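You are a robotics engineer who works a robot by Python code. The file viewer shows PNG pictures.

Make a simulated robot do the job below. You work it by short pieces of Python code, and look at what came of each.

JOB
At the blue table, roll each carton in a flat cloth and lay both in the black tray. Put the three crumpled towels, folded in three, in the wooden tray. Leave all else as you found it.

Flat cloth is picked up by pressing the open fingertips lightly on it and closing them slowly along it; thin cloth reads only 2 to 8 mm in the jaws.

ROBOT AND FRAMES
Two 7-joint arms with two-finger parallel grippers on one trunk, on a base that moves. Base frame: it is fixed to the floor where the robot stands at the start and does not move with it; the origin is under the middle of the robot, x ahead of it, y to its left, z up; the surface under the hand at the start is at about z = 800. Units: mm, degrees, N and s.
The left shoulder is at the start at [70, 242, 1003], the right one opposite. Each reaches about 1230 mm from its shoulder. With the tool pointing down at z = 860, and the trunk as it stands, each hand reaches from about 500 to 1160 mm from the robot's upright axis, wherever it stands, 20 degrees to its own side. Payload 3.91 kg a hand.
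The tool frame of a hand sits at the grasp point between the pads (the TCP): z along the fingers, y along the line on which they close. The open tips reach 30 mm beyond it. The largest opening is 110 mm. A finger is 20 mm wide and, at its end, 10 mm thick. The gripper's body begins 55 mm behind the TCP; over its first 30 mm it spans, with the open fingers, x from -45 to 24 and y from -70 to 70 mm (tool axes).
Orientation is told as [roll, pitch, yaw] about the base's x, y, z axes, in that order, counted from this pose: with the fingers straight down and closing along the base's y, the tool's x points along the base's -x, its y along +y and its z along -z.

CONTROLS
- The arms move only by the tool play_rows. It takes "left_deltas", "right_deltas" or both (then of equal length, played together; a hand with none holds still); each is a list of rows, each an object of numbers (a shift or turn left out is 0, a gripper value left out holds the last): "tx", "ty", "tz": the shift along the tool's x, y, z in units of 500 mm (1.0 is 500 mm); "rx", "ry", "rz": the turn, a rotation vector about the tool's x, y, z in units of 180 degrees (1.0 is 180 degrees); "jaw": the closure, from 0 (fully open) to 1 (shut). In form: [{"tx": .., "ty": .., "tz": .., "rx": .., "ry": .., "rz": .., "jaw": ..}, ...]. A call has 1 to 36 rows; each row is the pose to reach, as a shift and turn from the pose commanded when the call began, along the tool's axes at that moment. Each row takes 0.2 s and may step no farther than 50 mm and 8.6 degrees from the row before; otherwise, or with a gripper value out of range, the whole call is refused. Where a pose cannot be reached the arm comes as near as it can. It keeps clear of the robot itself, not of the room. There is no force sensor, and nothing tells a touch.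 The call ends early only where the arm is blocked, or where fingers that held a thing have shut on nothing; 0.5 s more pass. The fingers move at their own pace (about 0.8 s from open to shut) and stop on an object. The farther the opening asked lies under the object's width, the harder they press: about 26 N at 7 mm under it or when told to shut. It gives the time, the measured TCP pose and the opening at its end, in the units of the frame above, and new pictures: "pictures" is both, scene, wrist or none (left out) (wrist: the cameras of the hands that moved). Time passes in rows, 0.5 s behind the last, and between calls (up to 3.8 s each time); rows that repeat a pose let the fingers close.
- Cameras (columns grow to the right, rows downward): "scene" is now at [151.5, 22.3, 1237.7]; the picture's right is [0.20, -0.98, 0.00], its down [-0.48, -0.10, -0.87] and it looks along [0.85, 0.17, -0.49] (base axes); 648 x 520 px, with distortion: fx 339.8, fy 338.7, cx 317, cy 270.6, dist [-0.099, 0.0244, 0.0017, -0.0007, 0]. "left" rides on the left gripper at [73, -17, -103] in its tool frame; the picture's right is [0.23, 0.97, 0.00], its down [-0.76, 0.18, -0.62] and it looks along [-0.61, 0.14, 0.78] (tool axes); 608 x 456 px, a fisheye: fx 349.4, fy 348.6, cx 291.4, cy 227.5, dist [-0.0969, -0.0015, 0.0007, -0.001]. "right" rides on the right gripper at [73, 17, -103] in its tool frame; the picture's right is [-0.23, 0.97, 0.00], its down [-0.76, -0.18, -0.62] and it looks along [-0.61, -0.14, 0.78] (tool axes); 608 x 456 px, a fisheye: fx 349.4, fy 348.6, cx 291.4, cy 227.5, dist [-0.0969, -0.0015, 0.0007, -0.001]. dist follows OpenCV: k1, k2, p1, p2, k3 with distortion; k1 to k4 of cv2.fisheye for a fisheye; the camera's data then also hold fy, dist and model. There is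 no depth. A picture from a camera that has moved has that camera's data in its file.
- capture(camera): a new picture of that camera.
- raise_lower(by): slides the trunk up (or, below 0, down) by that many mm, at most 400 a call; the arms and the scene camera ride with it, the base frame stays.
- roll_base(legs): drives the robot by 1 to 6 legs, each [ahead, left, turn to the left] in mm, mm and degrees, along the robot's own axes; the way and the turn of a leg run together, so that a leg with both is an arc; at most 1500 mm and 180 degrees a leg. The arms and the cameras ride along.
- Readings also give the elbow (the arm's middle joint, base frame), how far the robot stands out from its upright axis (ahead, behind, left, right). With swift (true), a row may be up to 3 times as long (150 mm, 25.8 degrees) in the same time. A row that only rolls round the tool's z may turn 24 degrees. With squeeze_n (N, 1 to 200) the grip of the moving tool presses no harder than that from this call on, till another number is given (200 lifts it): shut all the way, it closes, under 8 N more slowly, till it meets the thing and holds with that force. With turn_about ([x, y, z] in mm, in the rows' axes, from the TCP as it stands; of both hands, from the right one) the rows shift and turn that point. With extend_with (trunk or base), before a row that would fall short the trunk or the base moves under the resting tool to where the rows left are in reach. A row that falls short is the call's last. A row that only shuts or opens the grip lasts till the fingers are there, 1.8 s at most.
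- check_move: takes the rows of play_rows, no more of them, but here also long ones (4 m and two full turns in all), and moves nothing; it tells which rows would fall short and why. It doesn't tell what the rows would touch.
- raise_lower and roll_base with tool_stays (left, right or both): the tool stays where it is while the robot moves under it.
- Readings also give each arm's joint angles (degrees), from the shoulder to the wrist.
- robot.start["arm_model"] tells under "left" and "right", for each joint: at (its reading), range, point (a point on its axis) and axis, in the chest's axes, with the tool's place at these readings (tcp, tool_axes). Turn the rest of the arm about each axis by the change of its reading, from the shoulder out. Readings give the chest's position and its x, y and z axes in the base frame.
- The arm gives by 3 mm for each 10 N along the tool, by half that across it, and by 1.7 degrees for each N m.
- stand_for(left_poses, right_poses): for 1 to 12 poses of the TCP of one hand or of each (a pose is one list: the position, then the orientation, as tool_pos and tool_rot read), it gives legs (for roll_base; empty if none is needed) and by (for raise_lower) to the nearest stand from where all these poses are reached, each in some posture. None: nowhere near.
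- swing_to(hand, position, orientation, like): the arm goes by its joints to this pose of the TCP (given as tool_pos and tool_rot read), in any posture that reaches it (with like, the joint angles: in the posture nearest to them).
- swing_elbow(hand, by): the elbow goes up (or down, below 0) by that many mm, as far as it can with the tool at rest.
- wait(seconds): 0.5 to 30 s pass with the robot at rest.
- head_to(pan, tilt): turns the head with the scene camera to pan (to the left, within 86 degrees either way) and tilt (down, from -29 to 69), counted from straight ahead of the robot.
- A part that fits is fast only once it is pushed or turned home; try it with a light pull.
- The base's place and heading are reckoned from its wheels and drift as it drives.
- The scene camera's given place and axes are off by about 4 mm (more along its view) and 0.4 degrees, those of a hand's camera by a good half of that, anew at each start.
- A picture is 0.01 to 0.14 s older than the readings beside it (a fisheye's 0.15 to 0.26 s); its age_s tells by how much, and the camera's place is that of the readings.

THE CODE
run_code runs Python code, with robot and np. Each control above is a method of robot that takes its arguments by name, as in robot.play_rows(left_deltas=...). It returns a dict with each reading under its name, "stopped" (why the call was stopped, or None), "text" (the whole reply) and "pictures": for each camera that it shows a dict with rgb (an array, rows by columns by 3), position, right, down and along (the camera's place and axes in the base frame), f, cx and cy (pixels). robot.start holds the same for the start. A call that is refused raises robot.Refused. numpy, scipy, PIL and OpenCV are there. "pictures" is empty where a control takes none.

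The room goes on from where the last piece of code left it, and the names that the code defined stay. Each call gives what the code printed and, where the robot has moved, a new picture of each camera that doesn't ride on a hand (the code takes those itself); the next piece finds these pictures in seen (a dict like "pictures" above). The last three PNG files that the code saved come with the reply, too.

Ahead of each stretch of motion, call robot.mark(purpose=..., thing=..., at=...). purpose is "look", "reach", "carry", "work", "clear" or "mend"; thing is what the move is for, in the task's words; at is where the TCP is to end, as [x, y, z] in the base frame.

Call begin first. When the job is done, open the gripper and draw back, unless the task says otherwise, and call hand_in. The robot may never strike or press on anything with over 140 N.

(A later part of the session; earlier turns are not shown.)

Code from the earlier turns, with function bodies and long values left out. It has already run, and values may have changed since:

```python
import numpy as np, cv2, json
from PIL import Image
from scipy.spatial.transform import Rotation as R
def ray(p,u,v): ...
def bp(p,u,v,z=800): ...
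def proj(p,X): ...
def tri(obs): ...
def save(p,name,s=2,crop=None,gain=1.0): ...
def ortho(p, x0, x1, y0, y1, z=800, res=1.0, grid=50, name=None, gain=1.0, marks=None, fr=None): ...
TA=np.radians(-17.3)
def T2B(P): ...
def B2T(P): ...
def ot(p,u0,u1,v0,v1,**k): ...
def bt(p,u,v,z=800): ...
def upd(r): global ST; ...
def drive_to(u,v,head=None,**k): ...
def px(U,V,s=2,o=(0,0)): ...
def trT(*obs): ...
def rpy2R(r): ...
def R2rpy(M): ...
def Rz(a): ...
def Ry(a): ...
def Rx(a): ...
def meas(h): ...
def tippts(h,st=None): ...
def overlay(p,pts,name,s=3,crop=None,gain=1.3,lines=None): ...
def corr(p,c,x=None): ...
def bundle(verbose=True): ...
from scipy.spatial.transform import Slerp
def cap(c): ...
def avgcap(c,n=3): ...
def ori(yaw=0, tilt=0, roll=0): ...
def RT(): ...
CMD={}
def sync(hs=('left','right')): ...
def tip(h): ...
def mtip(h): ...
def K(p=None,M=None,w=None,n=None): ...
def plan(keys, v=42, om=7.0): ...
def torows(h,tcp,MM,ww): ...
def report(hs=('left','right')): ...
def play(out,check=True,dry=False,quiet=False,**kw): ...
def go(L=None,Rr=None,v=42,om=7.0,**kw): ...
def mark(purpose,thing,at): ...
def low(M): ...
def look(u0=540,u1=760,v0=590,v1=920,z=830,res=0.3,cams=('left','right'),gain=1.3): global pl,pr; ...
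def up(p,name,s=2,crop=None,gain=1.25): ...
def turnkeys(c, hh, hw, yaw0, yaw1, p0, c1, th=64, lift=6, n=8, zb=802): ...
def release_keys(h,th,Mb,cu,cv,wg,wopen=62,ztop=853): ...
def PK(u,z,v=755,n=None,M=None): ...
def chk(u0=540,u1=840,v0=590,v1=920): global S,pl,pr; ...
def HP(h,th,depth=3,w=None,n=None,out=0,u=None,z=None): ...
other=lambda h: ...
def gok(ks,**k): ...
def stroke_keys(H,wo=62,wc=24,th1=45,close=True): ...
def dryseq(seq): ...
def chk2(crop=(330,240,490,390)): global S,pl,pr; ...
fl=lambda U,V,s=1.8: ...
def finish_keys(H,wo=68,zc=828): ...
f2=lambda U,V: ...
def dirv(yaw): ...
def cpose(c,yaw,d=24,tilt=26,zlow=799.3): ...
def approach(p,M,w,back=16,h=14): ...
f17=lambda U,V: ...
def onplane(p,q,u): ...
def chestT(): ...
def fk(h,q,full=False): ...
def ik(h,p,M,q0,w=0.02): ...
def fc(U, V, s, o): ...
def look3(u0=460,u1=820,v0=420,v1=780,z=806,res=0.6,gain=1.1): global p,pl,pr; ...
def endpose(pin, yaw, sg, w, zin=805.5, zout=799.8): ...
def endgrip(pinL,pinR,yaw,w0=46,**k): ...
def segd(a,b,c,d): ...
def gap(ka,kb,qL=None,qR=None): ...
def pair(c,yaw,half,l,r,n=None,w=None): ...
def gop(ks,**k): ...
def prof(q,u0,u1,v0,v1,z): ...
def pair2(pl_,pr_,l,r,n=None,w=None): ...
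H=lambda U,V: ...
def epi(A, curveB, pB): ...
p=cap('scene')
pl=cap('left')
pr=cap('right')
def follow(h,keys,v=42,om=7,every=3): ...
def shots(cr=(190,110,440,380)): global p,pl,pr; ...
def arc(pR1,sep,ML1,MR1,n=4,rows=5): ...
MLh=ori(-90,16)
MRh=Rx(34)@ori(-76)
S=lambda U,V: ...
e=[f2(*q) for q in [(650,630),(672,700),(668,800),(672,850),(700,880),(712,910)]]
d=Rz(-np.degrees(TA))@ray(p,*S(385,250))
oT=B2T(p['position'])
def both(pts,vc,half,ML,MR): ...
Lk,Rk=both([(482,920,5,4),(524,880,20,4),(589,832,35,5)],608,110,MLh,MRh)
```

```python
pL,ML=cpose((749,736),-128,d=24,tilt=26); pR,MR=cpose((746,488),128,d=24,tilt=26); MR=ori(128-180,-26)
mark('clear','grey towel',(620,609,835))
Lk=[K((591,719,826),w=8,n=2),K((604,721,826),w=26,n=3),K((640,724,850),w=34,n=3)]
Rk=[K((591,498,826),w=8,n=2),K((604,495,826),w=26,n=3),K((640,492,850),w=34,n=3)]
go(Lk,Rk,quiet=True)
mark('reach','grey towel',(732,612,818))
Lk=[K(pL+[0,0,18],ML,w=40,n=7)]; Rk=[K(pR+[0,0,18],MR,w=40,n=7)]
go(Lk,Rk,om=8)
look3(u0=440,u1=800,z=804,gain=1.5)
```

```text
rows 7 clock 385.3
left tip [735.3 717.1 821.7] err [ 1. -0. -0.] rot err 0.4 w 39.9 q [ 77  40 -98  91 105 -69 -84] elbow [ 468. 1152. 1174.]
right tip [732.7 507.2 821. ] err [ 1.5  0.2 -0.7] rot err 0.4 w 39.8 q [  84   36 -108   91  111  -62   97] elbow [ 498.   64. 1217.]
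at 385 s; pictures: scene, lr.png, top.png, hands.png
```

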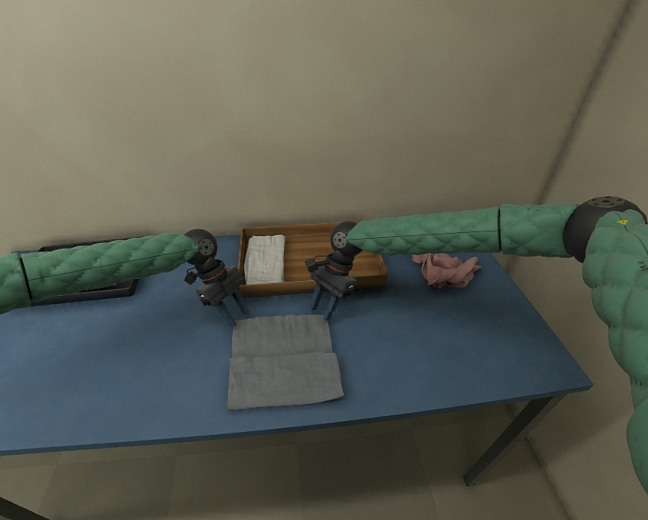

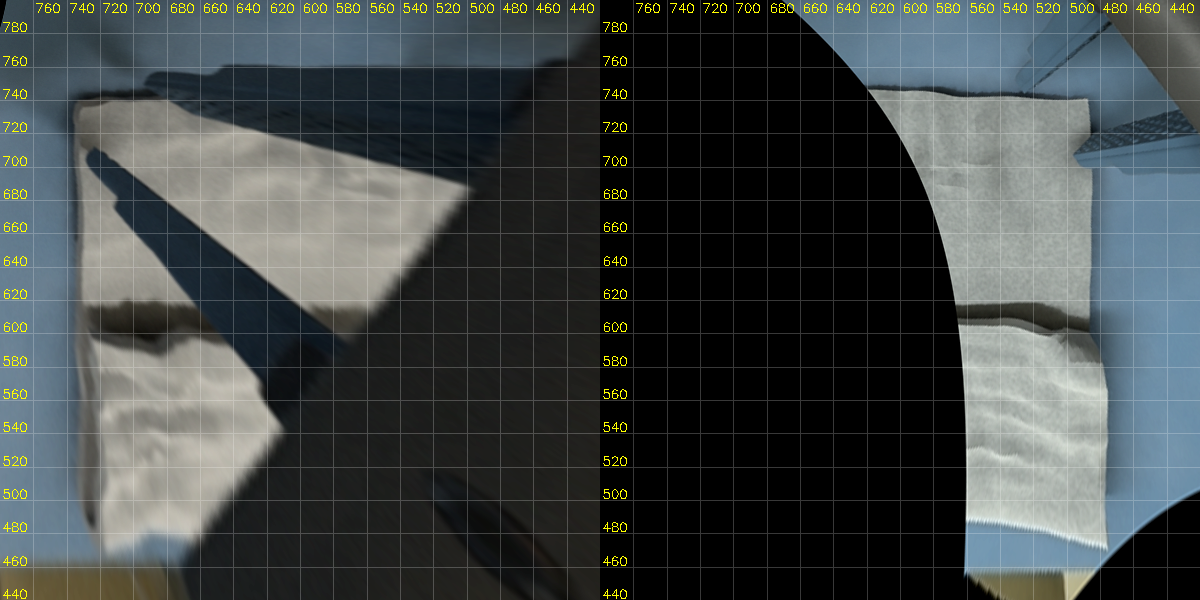

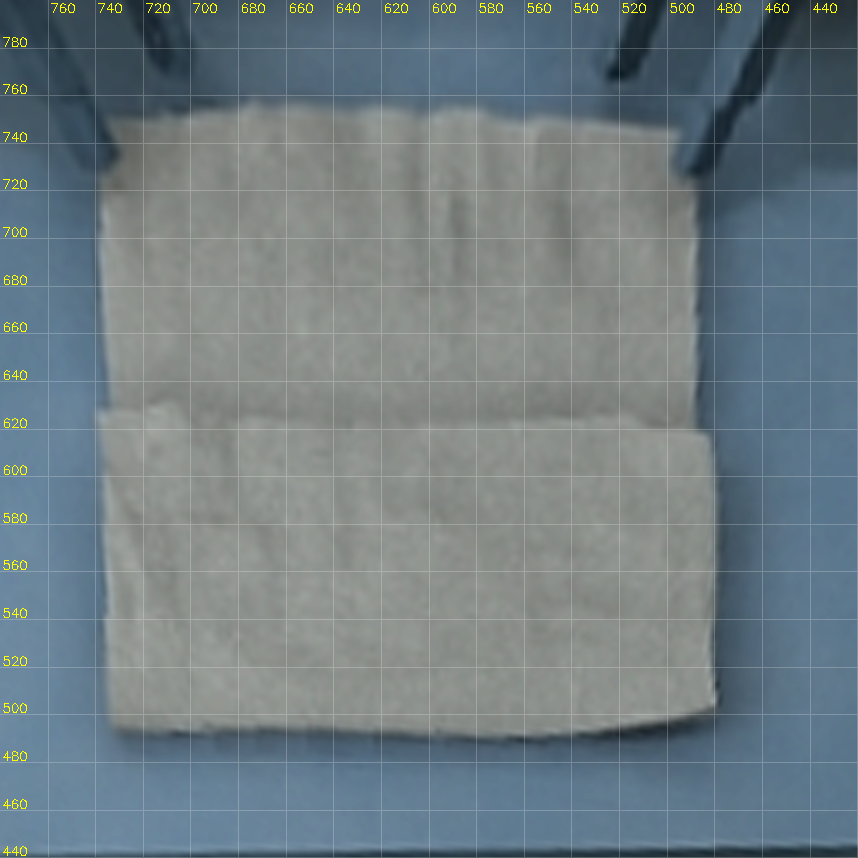

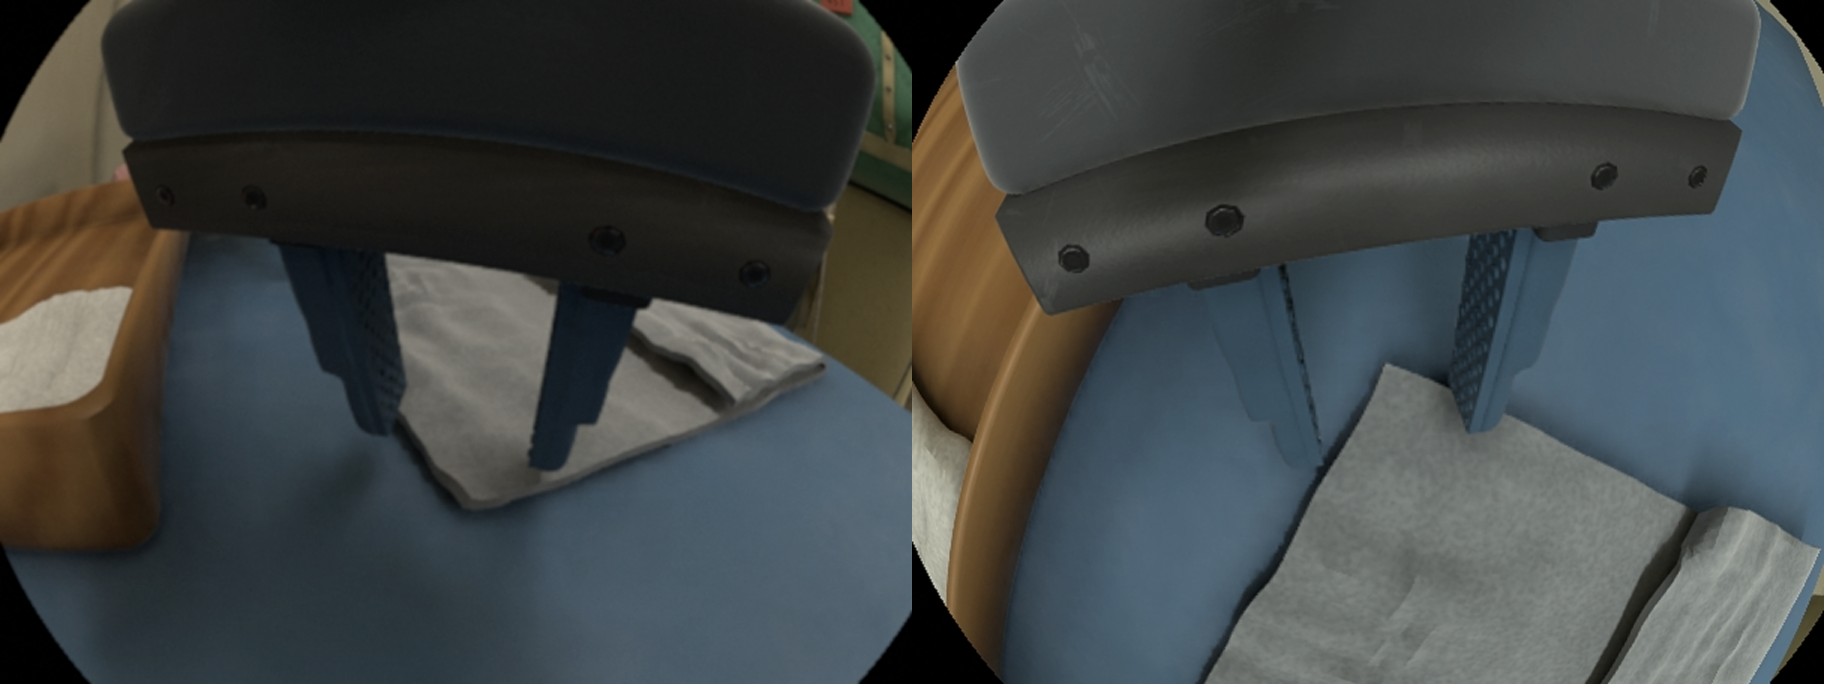

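```python
up(pl,'l0.png',8,crop=(260,270,380,360),gain=1.7)
sync()
pL,_=cpose((744,736),-134,d=24,tilt=26,zlow=799.8); pR,_=cpose((742,487),133,d=24,tilt=26,zlow=799.8)
go([K(pL+[0,0,5],ML,n=2),K(pL,ML,n=2),K(n=1)],[K(pR+[0,0,5],MR,n=2),K(pR,MR,n=2),K(n=1)])
go([K(w=0,n=8),K(n=2)],[K(w=0,n=8),K(n=2)],squeeze_n=200)
look3(u0=440,u1=800,z=806,gain=1.5)
import os; os.utime('l0.png'); Image.open('l0.png').save('lr.png')
```

```text
rows 5 clock 386.5
left tip [726.9 718.  807.1] err [-0.4 -0.7  3. ] rot err 0.4 w 39.9 q [ 75  40 -98  91 105 -68 -84] elbow [ 463. 1155. 1166.]
right tip [725.8 504.3 806.1] err [ 0.2 -0.3  1.9] rot err 0.1 w 39.8 q [  83   36 -109   90  111  -61   96] elbow [ 496.   63. 1211.]
rows 10 clock 394.9
left tip [727.5 717.6 807.1] err [ 0.1 -1.1  2.9] rot err 0.8 w 5.3 q [ 76  40 -98  91 105 -67 -84] elbow [ 463. 1156. 1168.]
right tip [726.2 505.2 805.7] err [0.5 0.6 1.5] rot err 0.6 w 6.4 q [  82   36 -109   90  112  -60   96] elbow [ 495.   62. 1209.]
at 395 s; pictures: scene, hands.png, l0.png, lr.png
```

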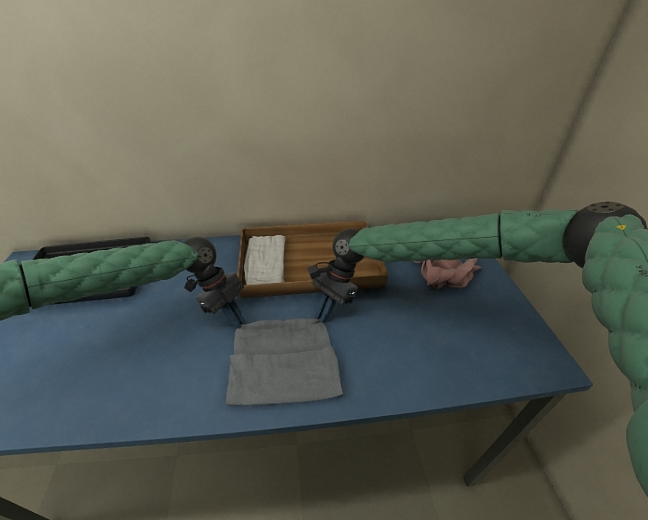

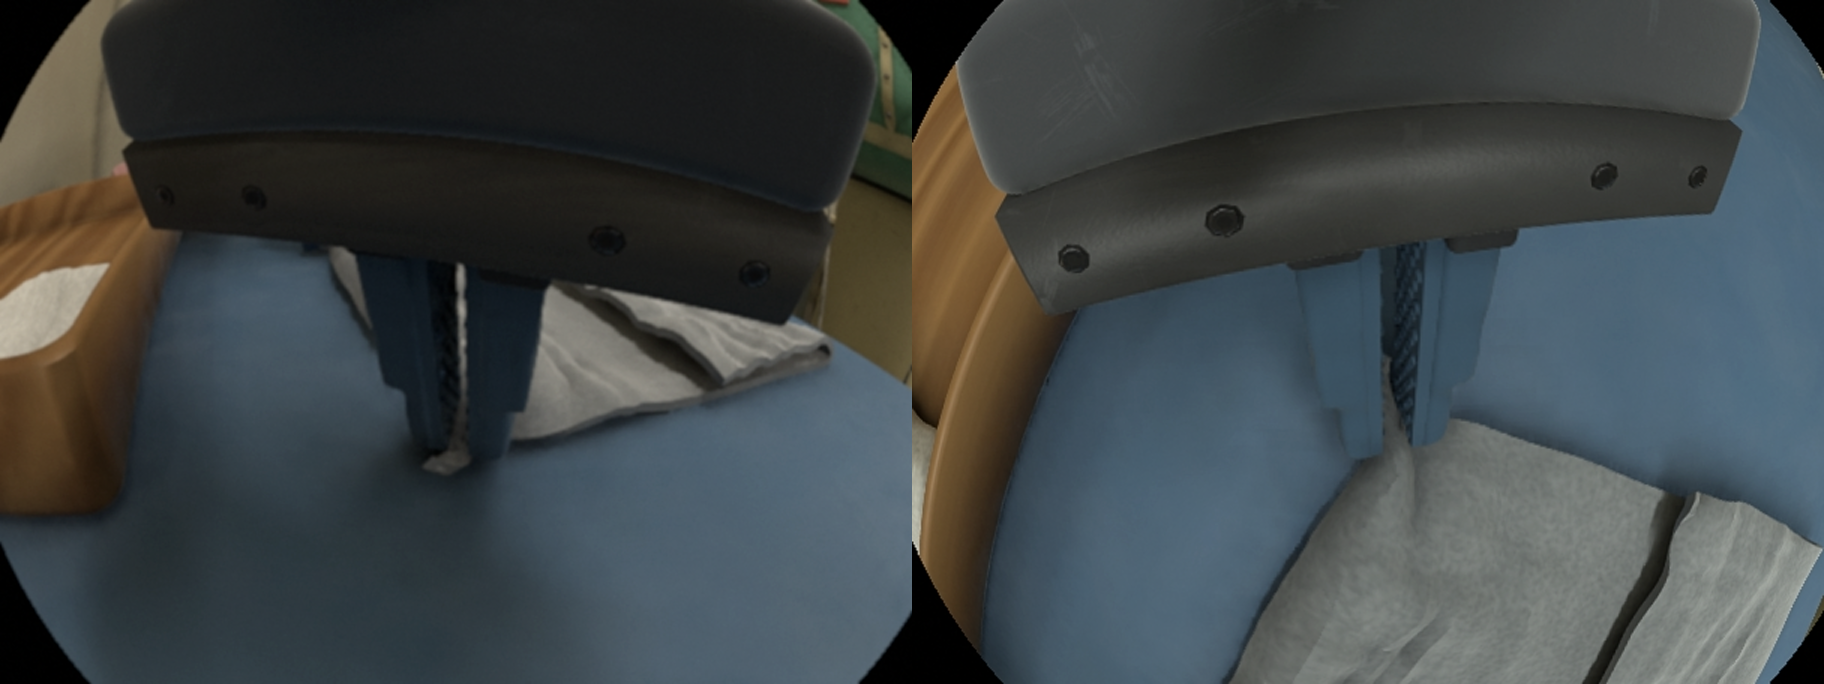

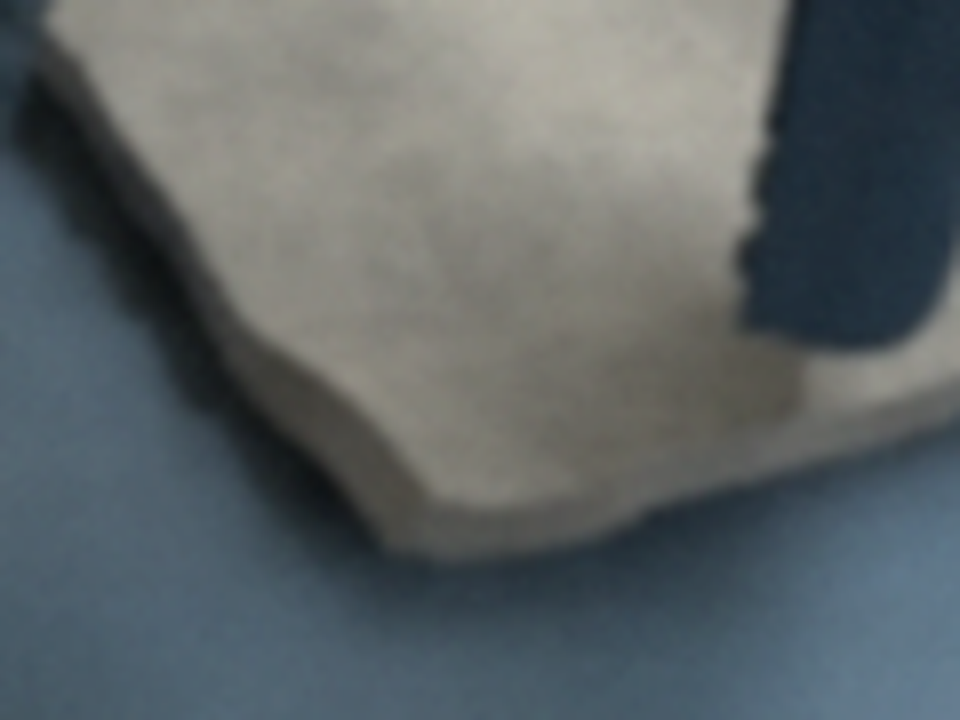

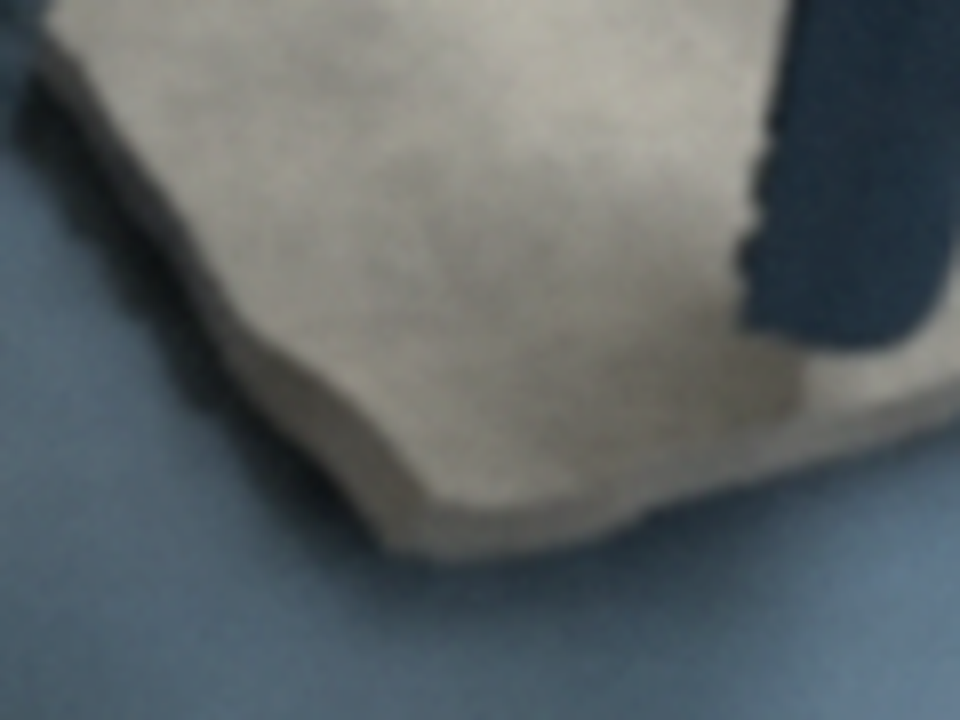

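```python
ot(p,440,800,420,780,z=808,res=0.45,grid=20,name='top.png',gain=1.7)
```

```text
at 395 s; pictures: top.png
```

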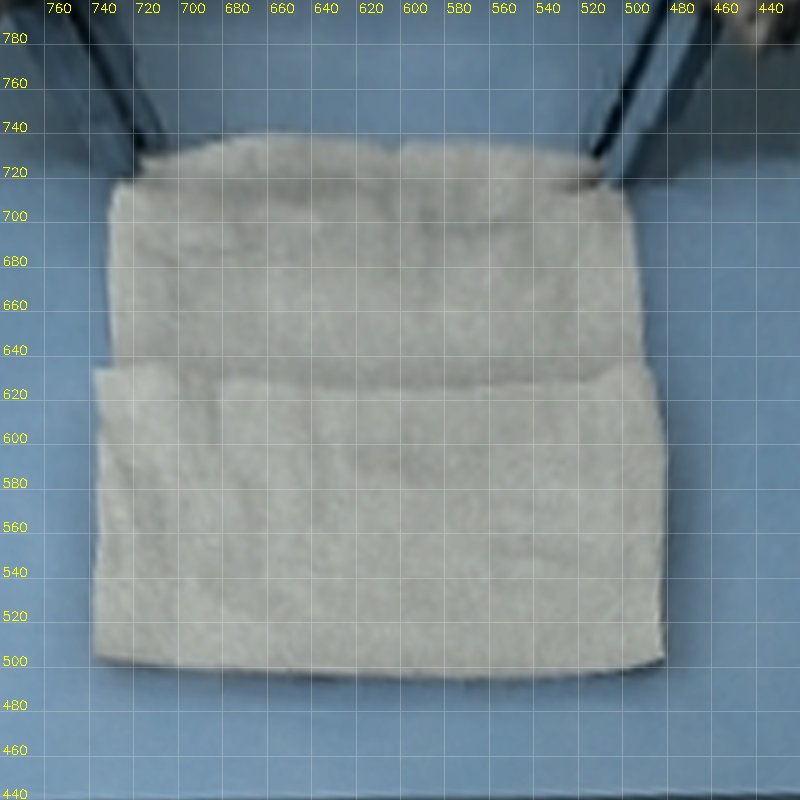

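```python
mark('work','grey towel',(533,610,834))
pts=[(713,845,-5,3),(670,884,-18,3),(612,890,-32,3),(565,866,-44,3),(533,834,-50,3)]
Lk,Rk=both(pts,611,106.5,ML,MR)
go(Lk,Rk,dry=True); go(Lk,Rk)
look3(u0=440,u1=760,z=812,gain=1.5)
```

```text
CHECK: 15 every row is in reach
rows 15 clock 398.3
left tip [532.7 716.1 834.4] err [-0.3 -1.4  0.4] rot err 0.6 w 2.2 q [  65   57 -103  136   20  -56  -38] elbow [ 332. 1270. 1139.]
right tip [532.2 504.8 835.6] err [-0.8  0.3  1.6] rot err 0.4 w 4.0 q [  76   50 -115  136   18  -57  152] elbow [ 397.  -45. 1176.]
at 398 s; pictures: scene, lr.png, top.png, hands.png
```

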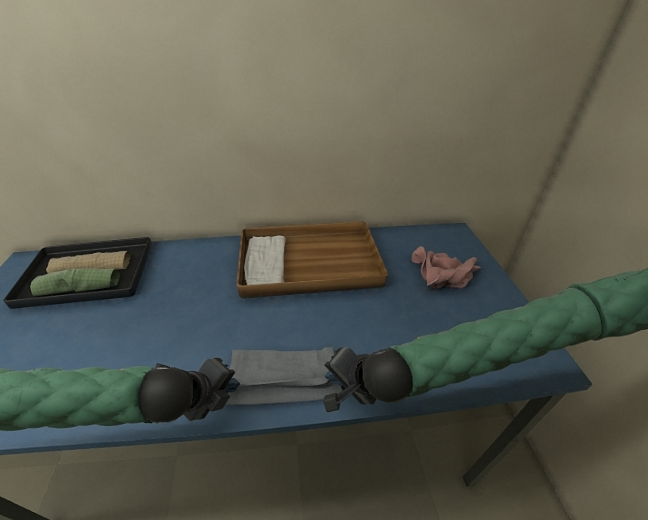

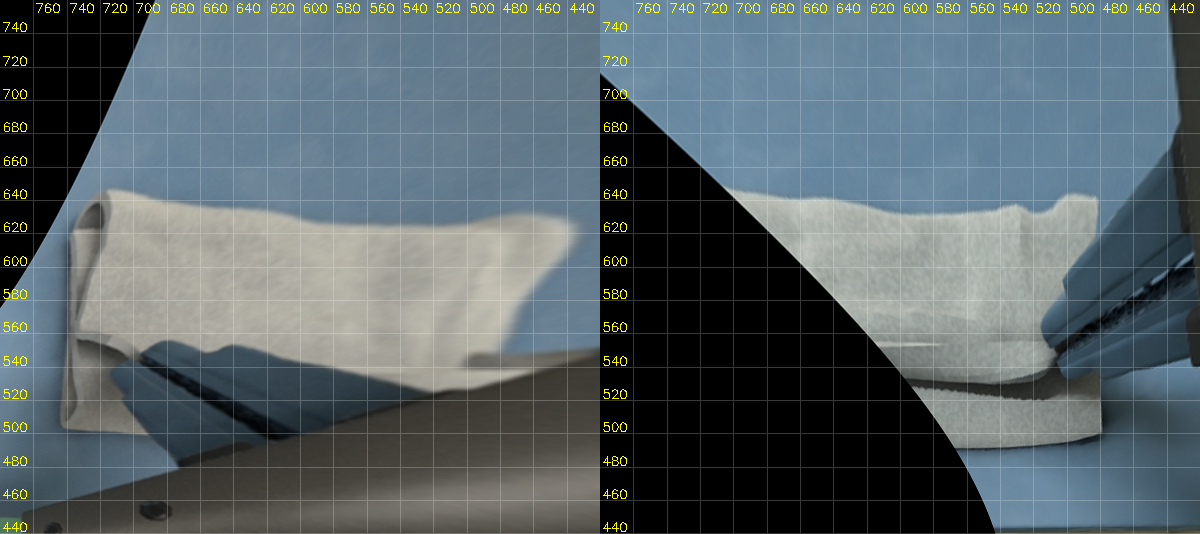

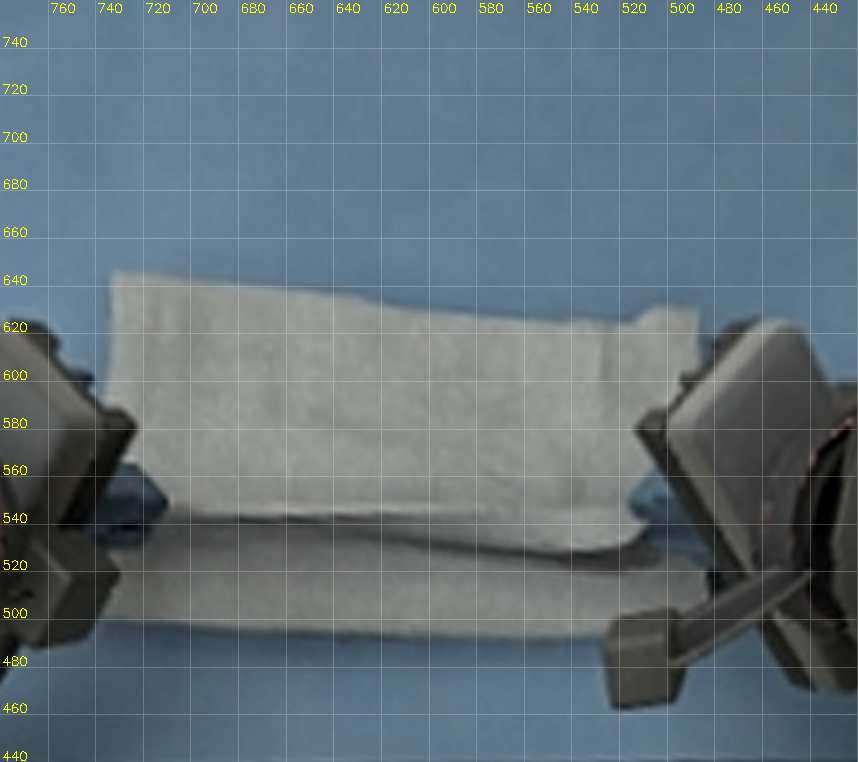

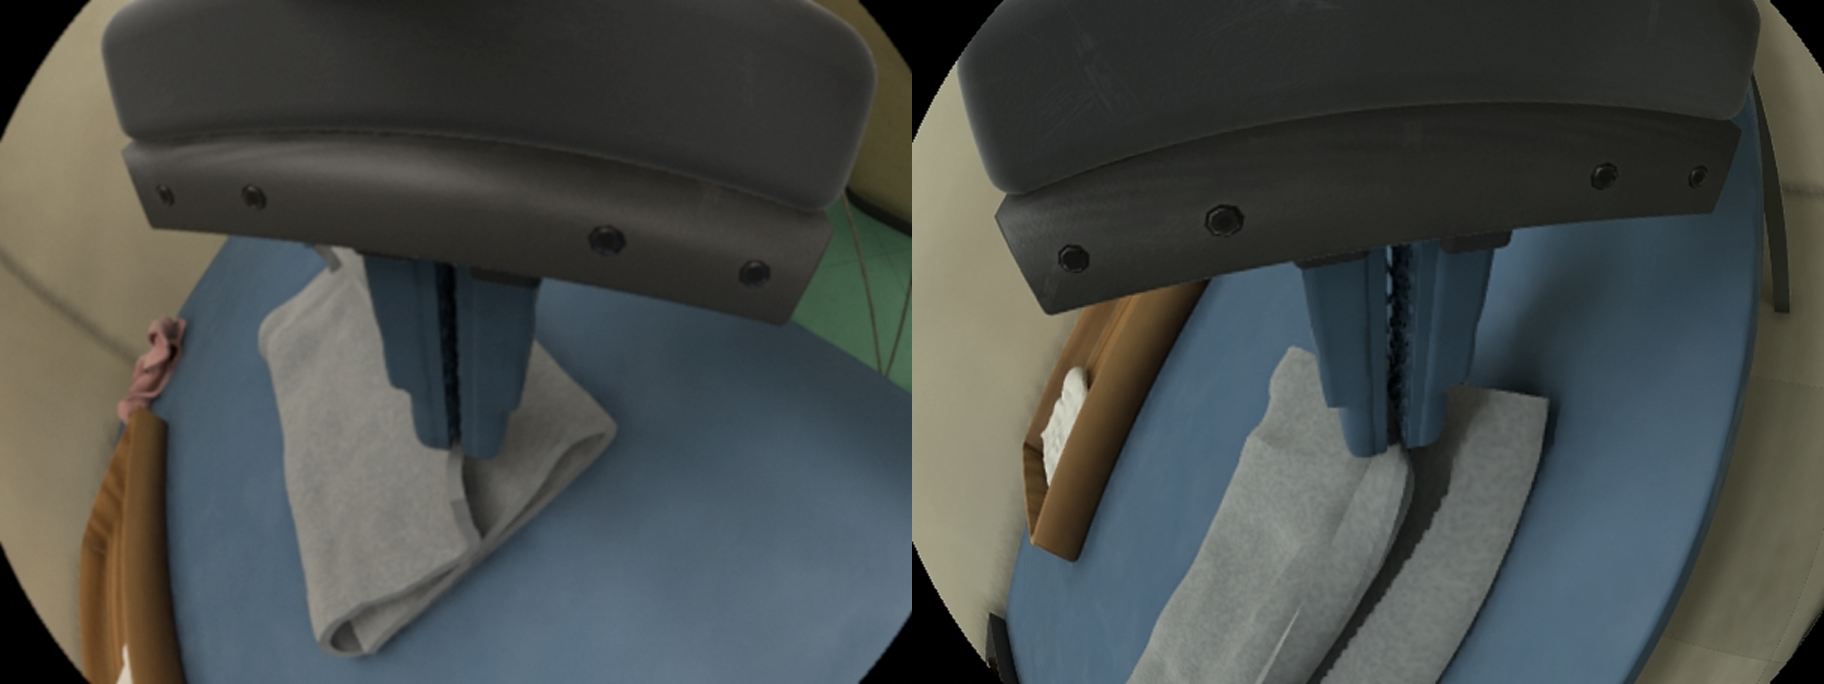

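```python
mark('work','grey towel',(525,610,828))
go([K((516,719,829),n=3)],[K((533,503,829),n=3)],quiet=True)
mark('clear','grey towel',(500,610,850))
Lk=[K((514,720,828),w=8,n=2),K((501,724,828),w=28,n=3),K((490,728,852),w=36,n=3)]
Rk=[K((531,502,829),w=9,n=2),K((517,497,829),w=28,n=3),K((502,493,852),w=36,n=3)]
go(Lk,Rk,dry=True); go(Lk,Rk,quiet=True)
mark('reach','grey towel',(565,610,840))
Lk=[K((532,730,868),ori(-65,12),w=46),K((570,722,840),ori(-3,0,-3),w=54)]
Rk=[K((535,492,866),Slerp([0,1],R.from_matrix([CMD['right'][1],ori(-3,0,3)]))(0.5).as_matrix(),w=46),K((562,498,840),ori(-3,0,3),w=54)]
go(Lk,Rk,om=8)
look3(u0=440,u1=760,z=810,gain=1.5)
```

```text
CHECK: 8 every row is in reach
rows 18 clock 406.4
left tip [568.6 721.7 839.5] err [-1.4 -0.3 -0.5] rot err 0.3 w 53.7 q [ 61  47 -82 122  66 -86  71] elbow [ 389. 1204. 1090.]
right tip [561.5 497.7 840.8] err [-0.5 -0.3  0.8] rot err 0.2 w 54.0 q [  96   37 -123  122   76  -59   90] elbow [ 492.   50. 1306.]
at 406 s; pictures: scene, lr.png, top.png, hands.png
```

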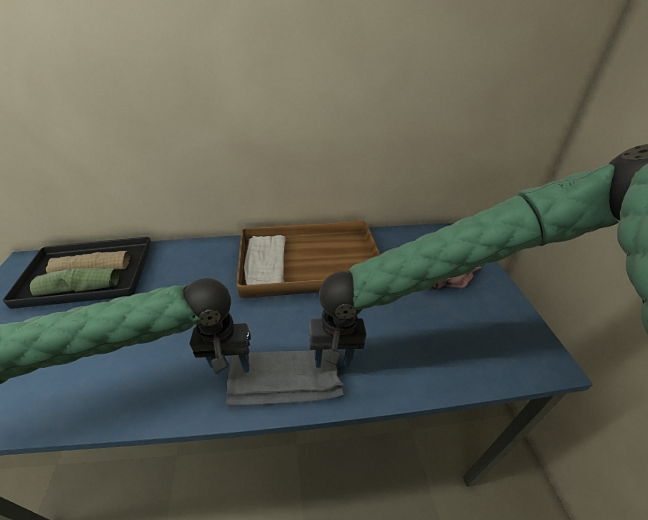

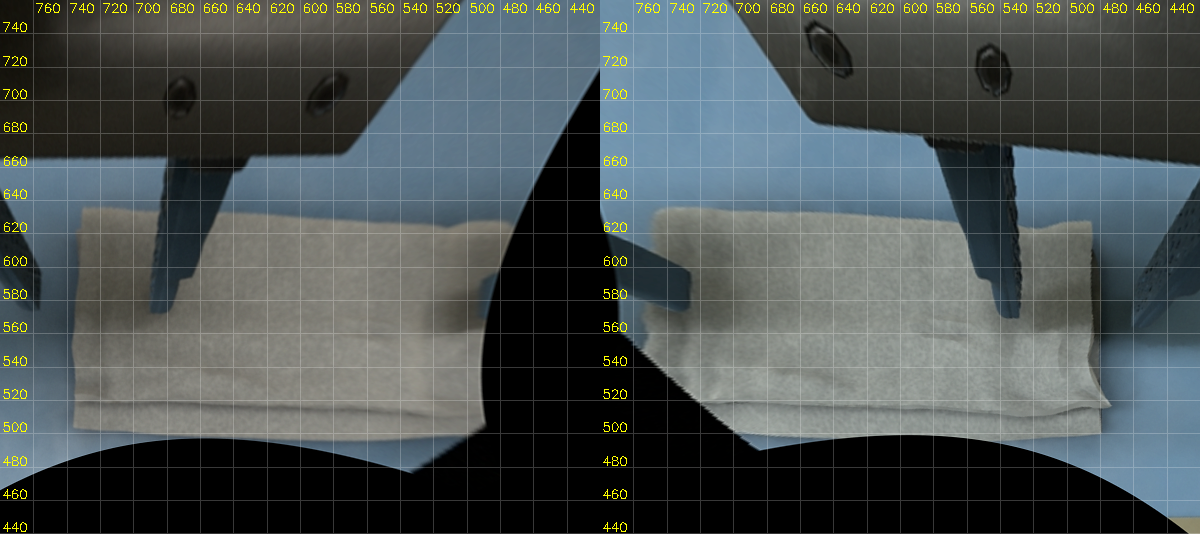

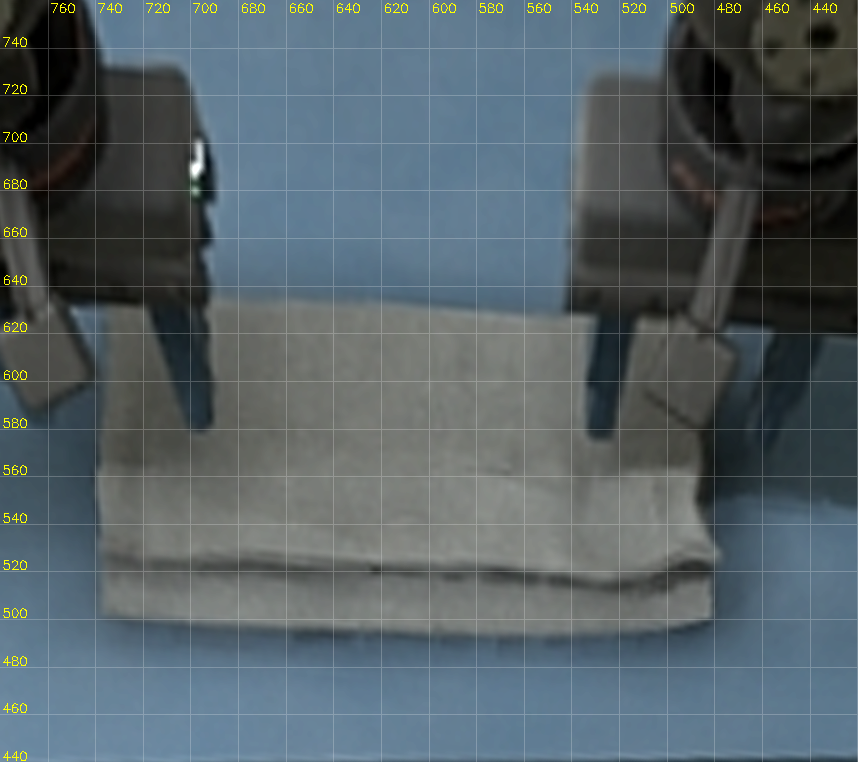

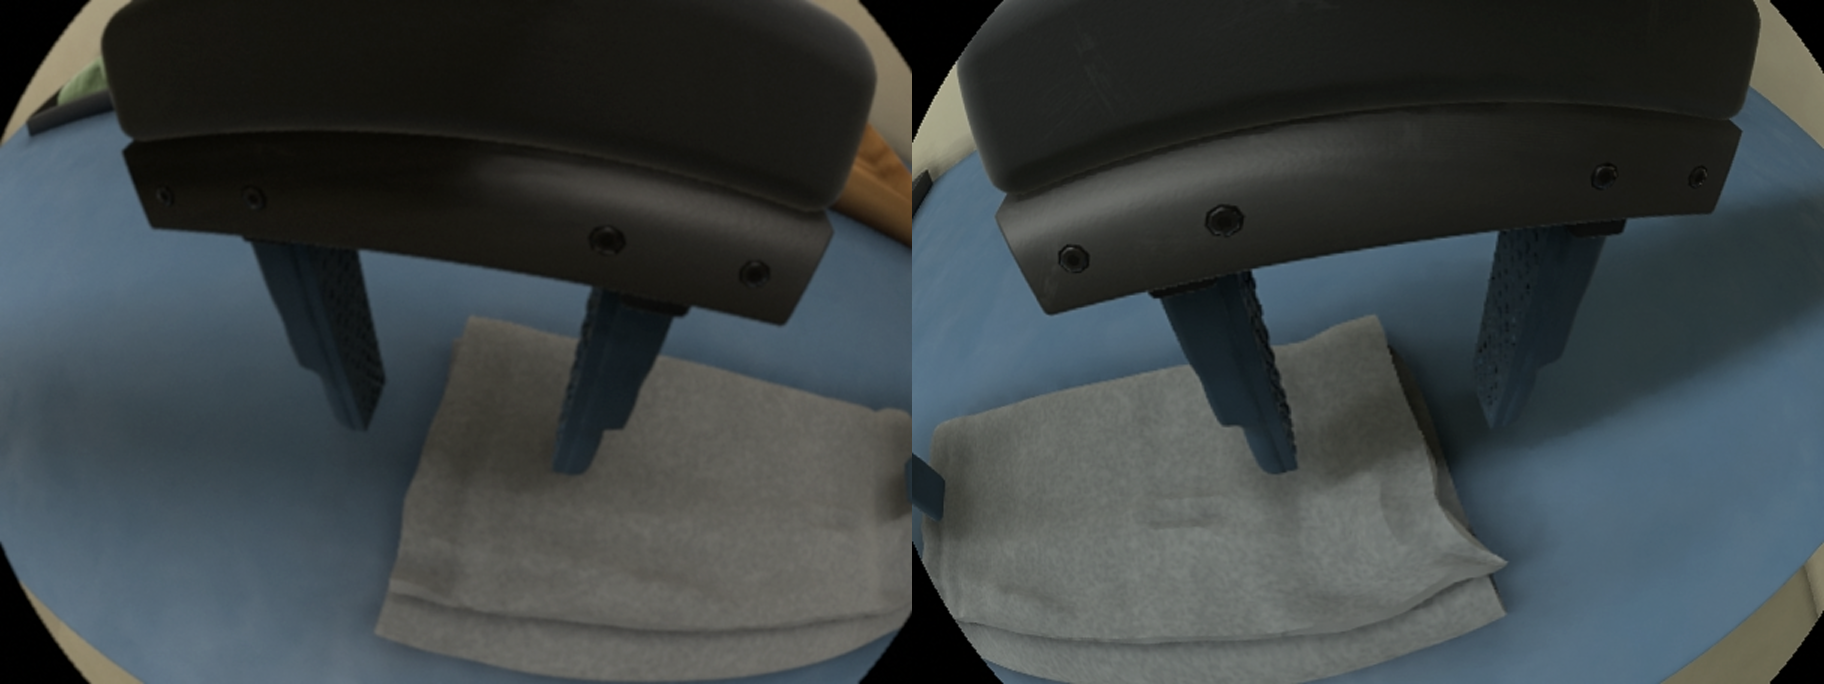

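```python
endgrip((567,695),(562,524),-2,w0=52,zin=806,zout=799.0)
look3(u0=440,u1=760,z=812,gain=1.5)
```

```text
rows 7 clock 408.0
left tip [569.1 720.5 805.7] err [ 1.2 -0.3  2.6] rot err 0.4 w 53.7 q [ 58  48 -82 120  65 -80  70] elbow [ 377. 1209. 1076.]
right tip [561.6 498.3 805.6] err [0.5 0.1 2.6] rot err 0.5 w 50.7 q [  92   38 -124  120   73  -54   89] elbow [ 488.   42. 1278.]
rows 9 clock 410.3
left tip [568.9 701.4 808. ] err [ 1.6 -0.3  4.1] rot err 0.5 w 8.5 q [ 55  49 -79 120  68 -71  66] elbow [ 357. 1220. 1066.]
right tip [562.3 517.  806.8] err [ 0.6 -0.3  2.8] rot err 0.7 w 13.0 q [  90   41 -122  121   73  -46   85] elbow [ 469.   17. 1258.]
at 410 s; pictures: scene, lr.png, top.png, hands.png
```

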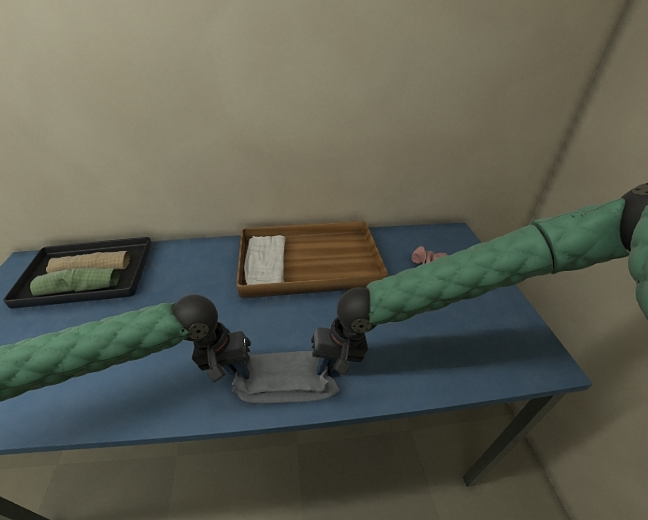

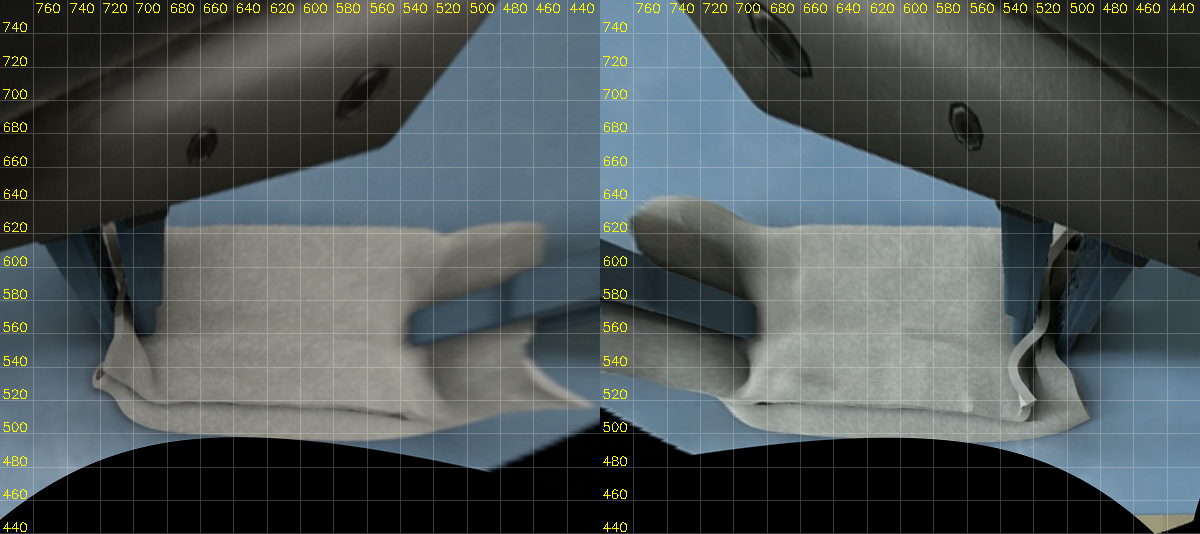

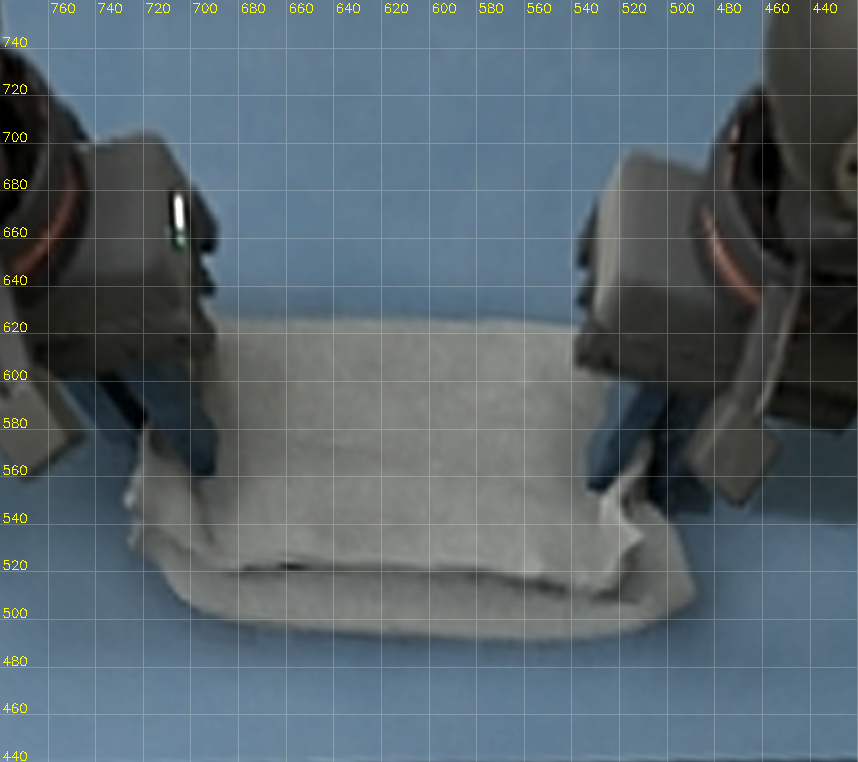

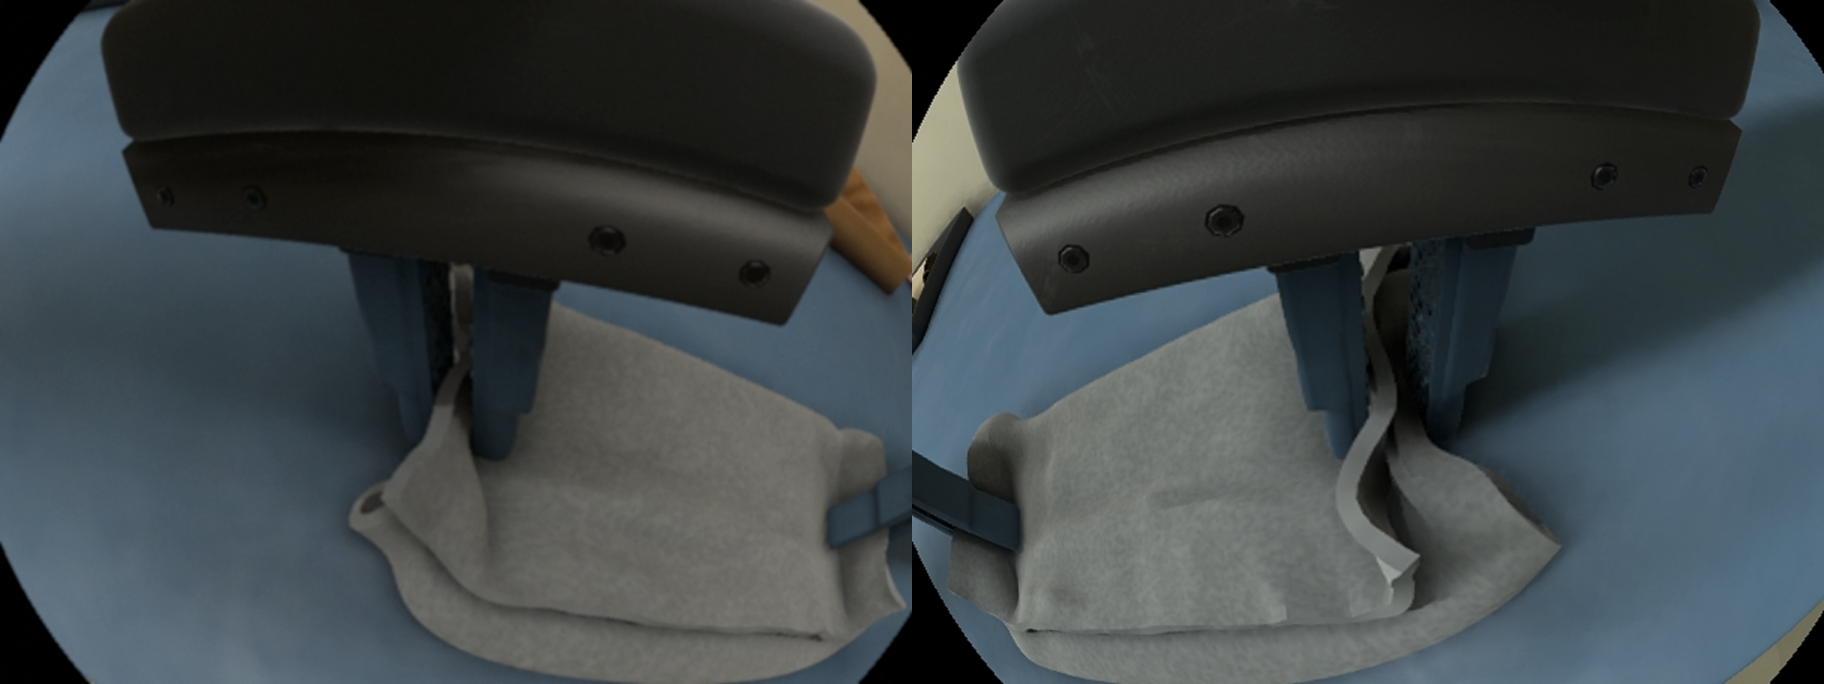

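```python
mark('carry','grey towel',(986,520,815))
ks=[pair((568,609,850),0,92.3,(0,-16),(0,16),n=4),pair((700,590,915),32,92.3,(-4,-14),(3,2)),pair((895,540,922),75,92,(-10,-12),(8,-14)),pair((984,518,875),90,91.5,(-12,-12),(10,-20),n=5)]
print(gap(*pair((986,520,825),90,91.5,(-12,-12),(10,-20)),qL=[58,14,-58,78,55,-88,141],qR=[79,15,-91,50,78,-56,-50]))
gop(ks,v=36,om=6,dry=True)
gop(ks,v=36,om=6)
look3(u0=800,u1=1180,v0=360,v1=720,z=815,gain=1.4)
save(p,'top.png',8,crop=(240,180,360,300),gain=1.7)
```

```text
([(99, 'cam', 'fore'), (103, 'body', 'body'), (127, 'body', 'hand'), (131, 'hand', 'body')], array([495., 917., 996.]), array([ 562.,  276., 1143.]))
CHECK: 23 every row is in reach
rows 23 clock 415.5
left tip [893.3 517.3 875.8] err [ 0.8 -0.7  0.8] rot err 0.4 w 7.0 q [ 64  16 -70  78  59 -79 147] elbow [ 524.  954. 1062.]
right tip [1075.2  515.6  875.2] err [-0.3 -2.4  0.2] rot err 0.7 w 10.1 q [  87   15 -110   51   96  -49  -51] elbow [ 571.  240. 1239.]
at 416 s; pictures: scene, lr.png, hands.png, top.png
```

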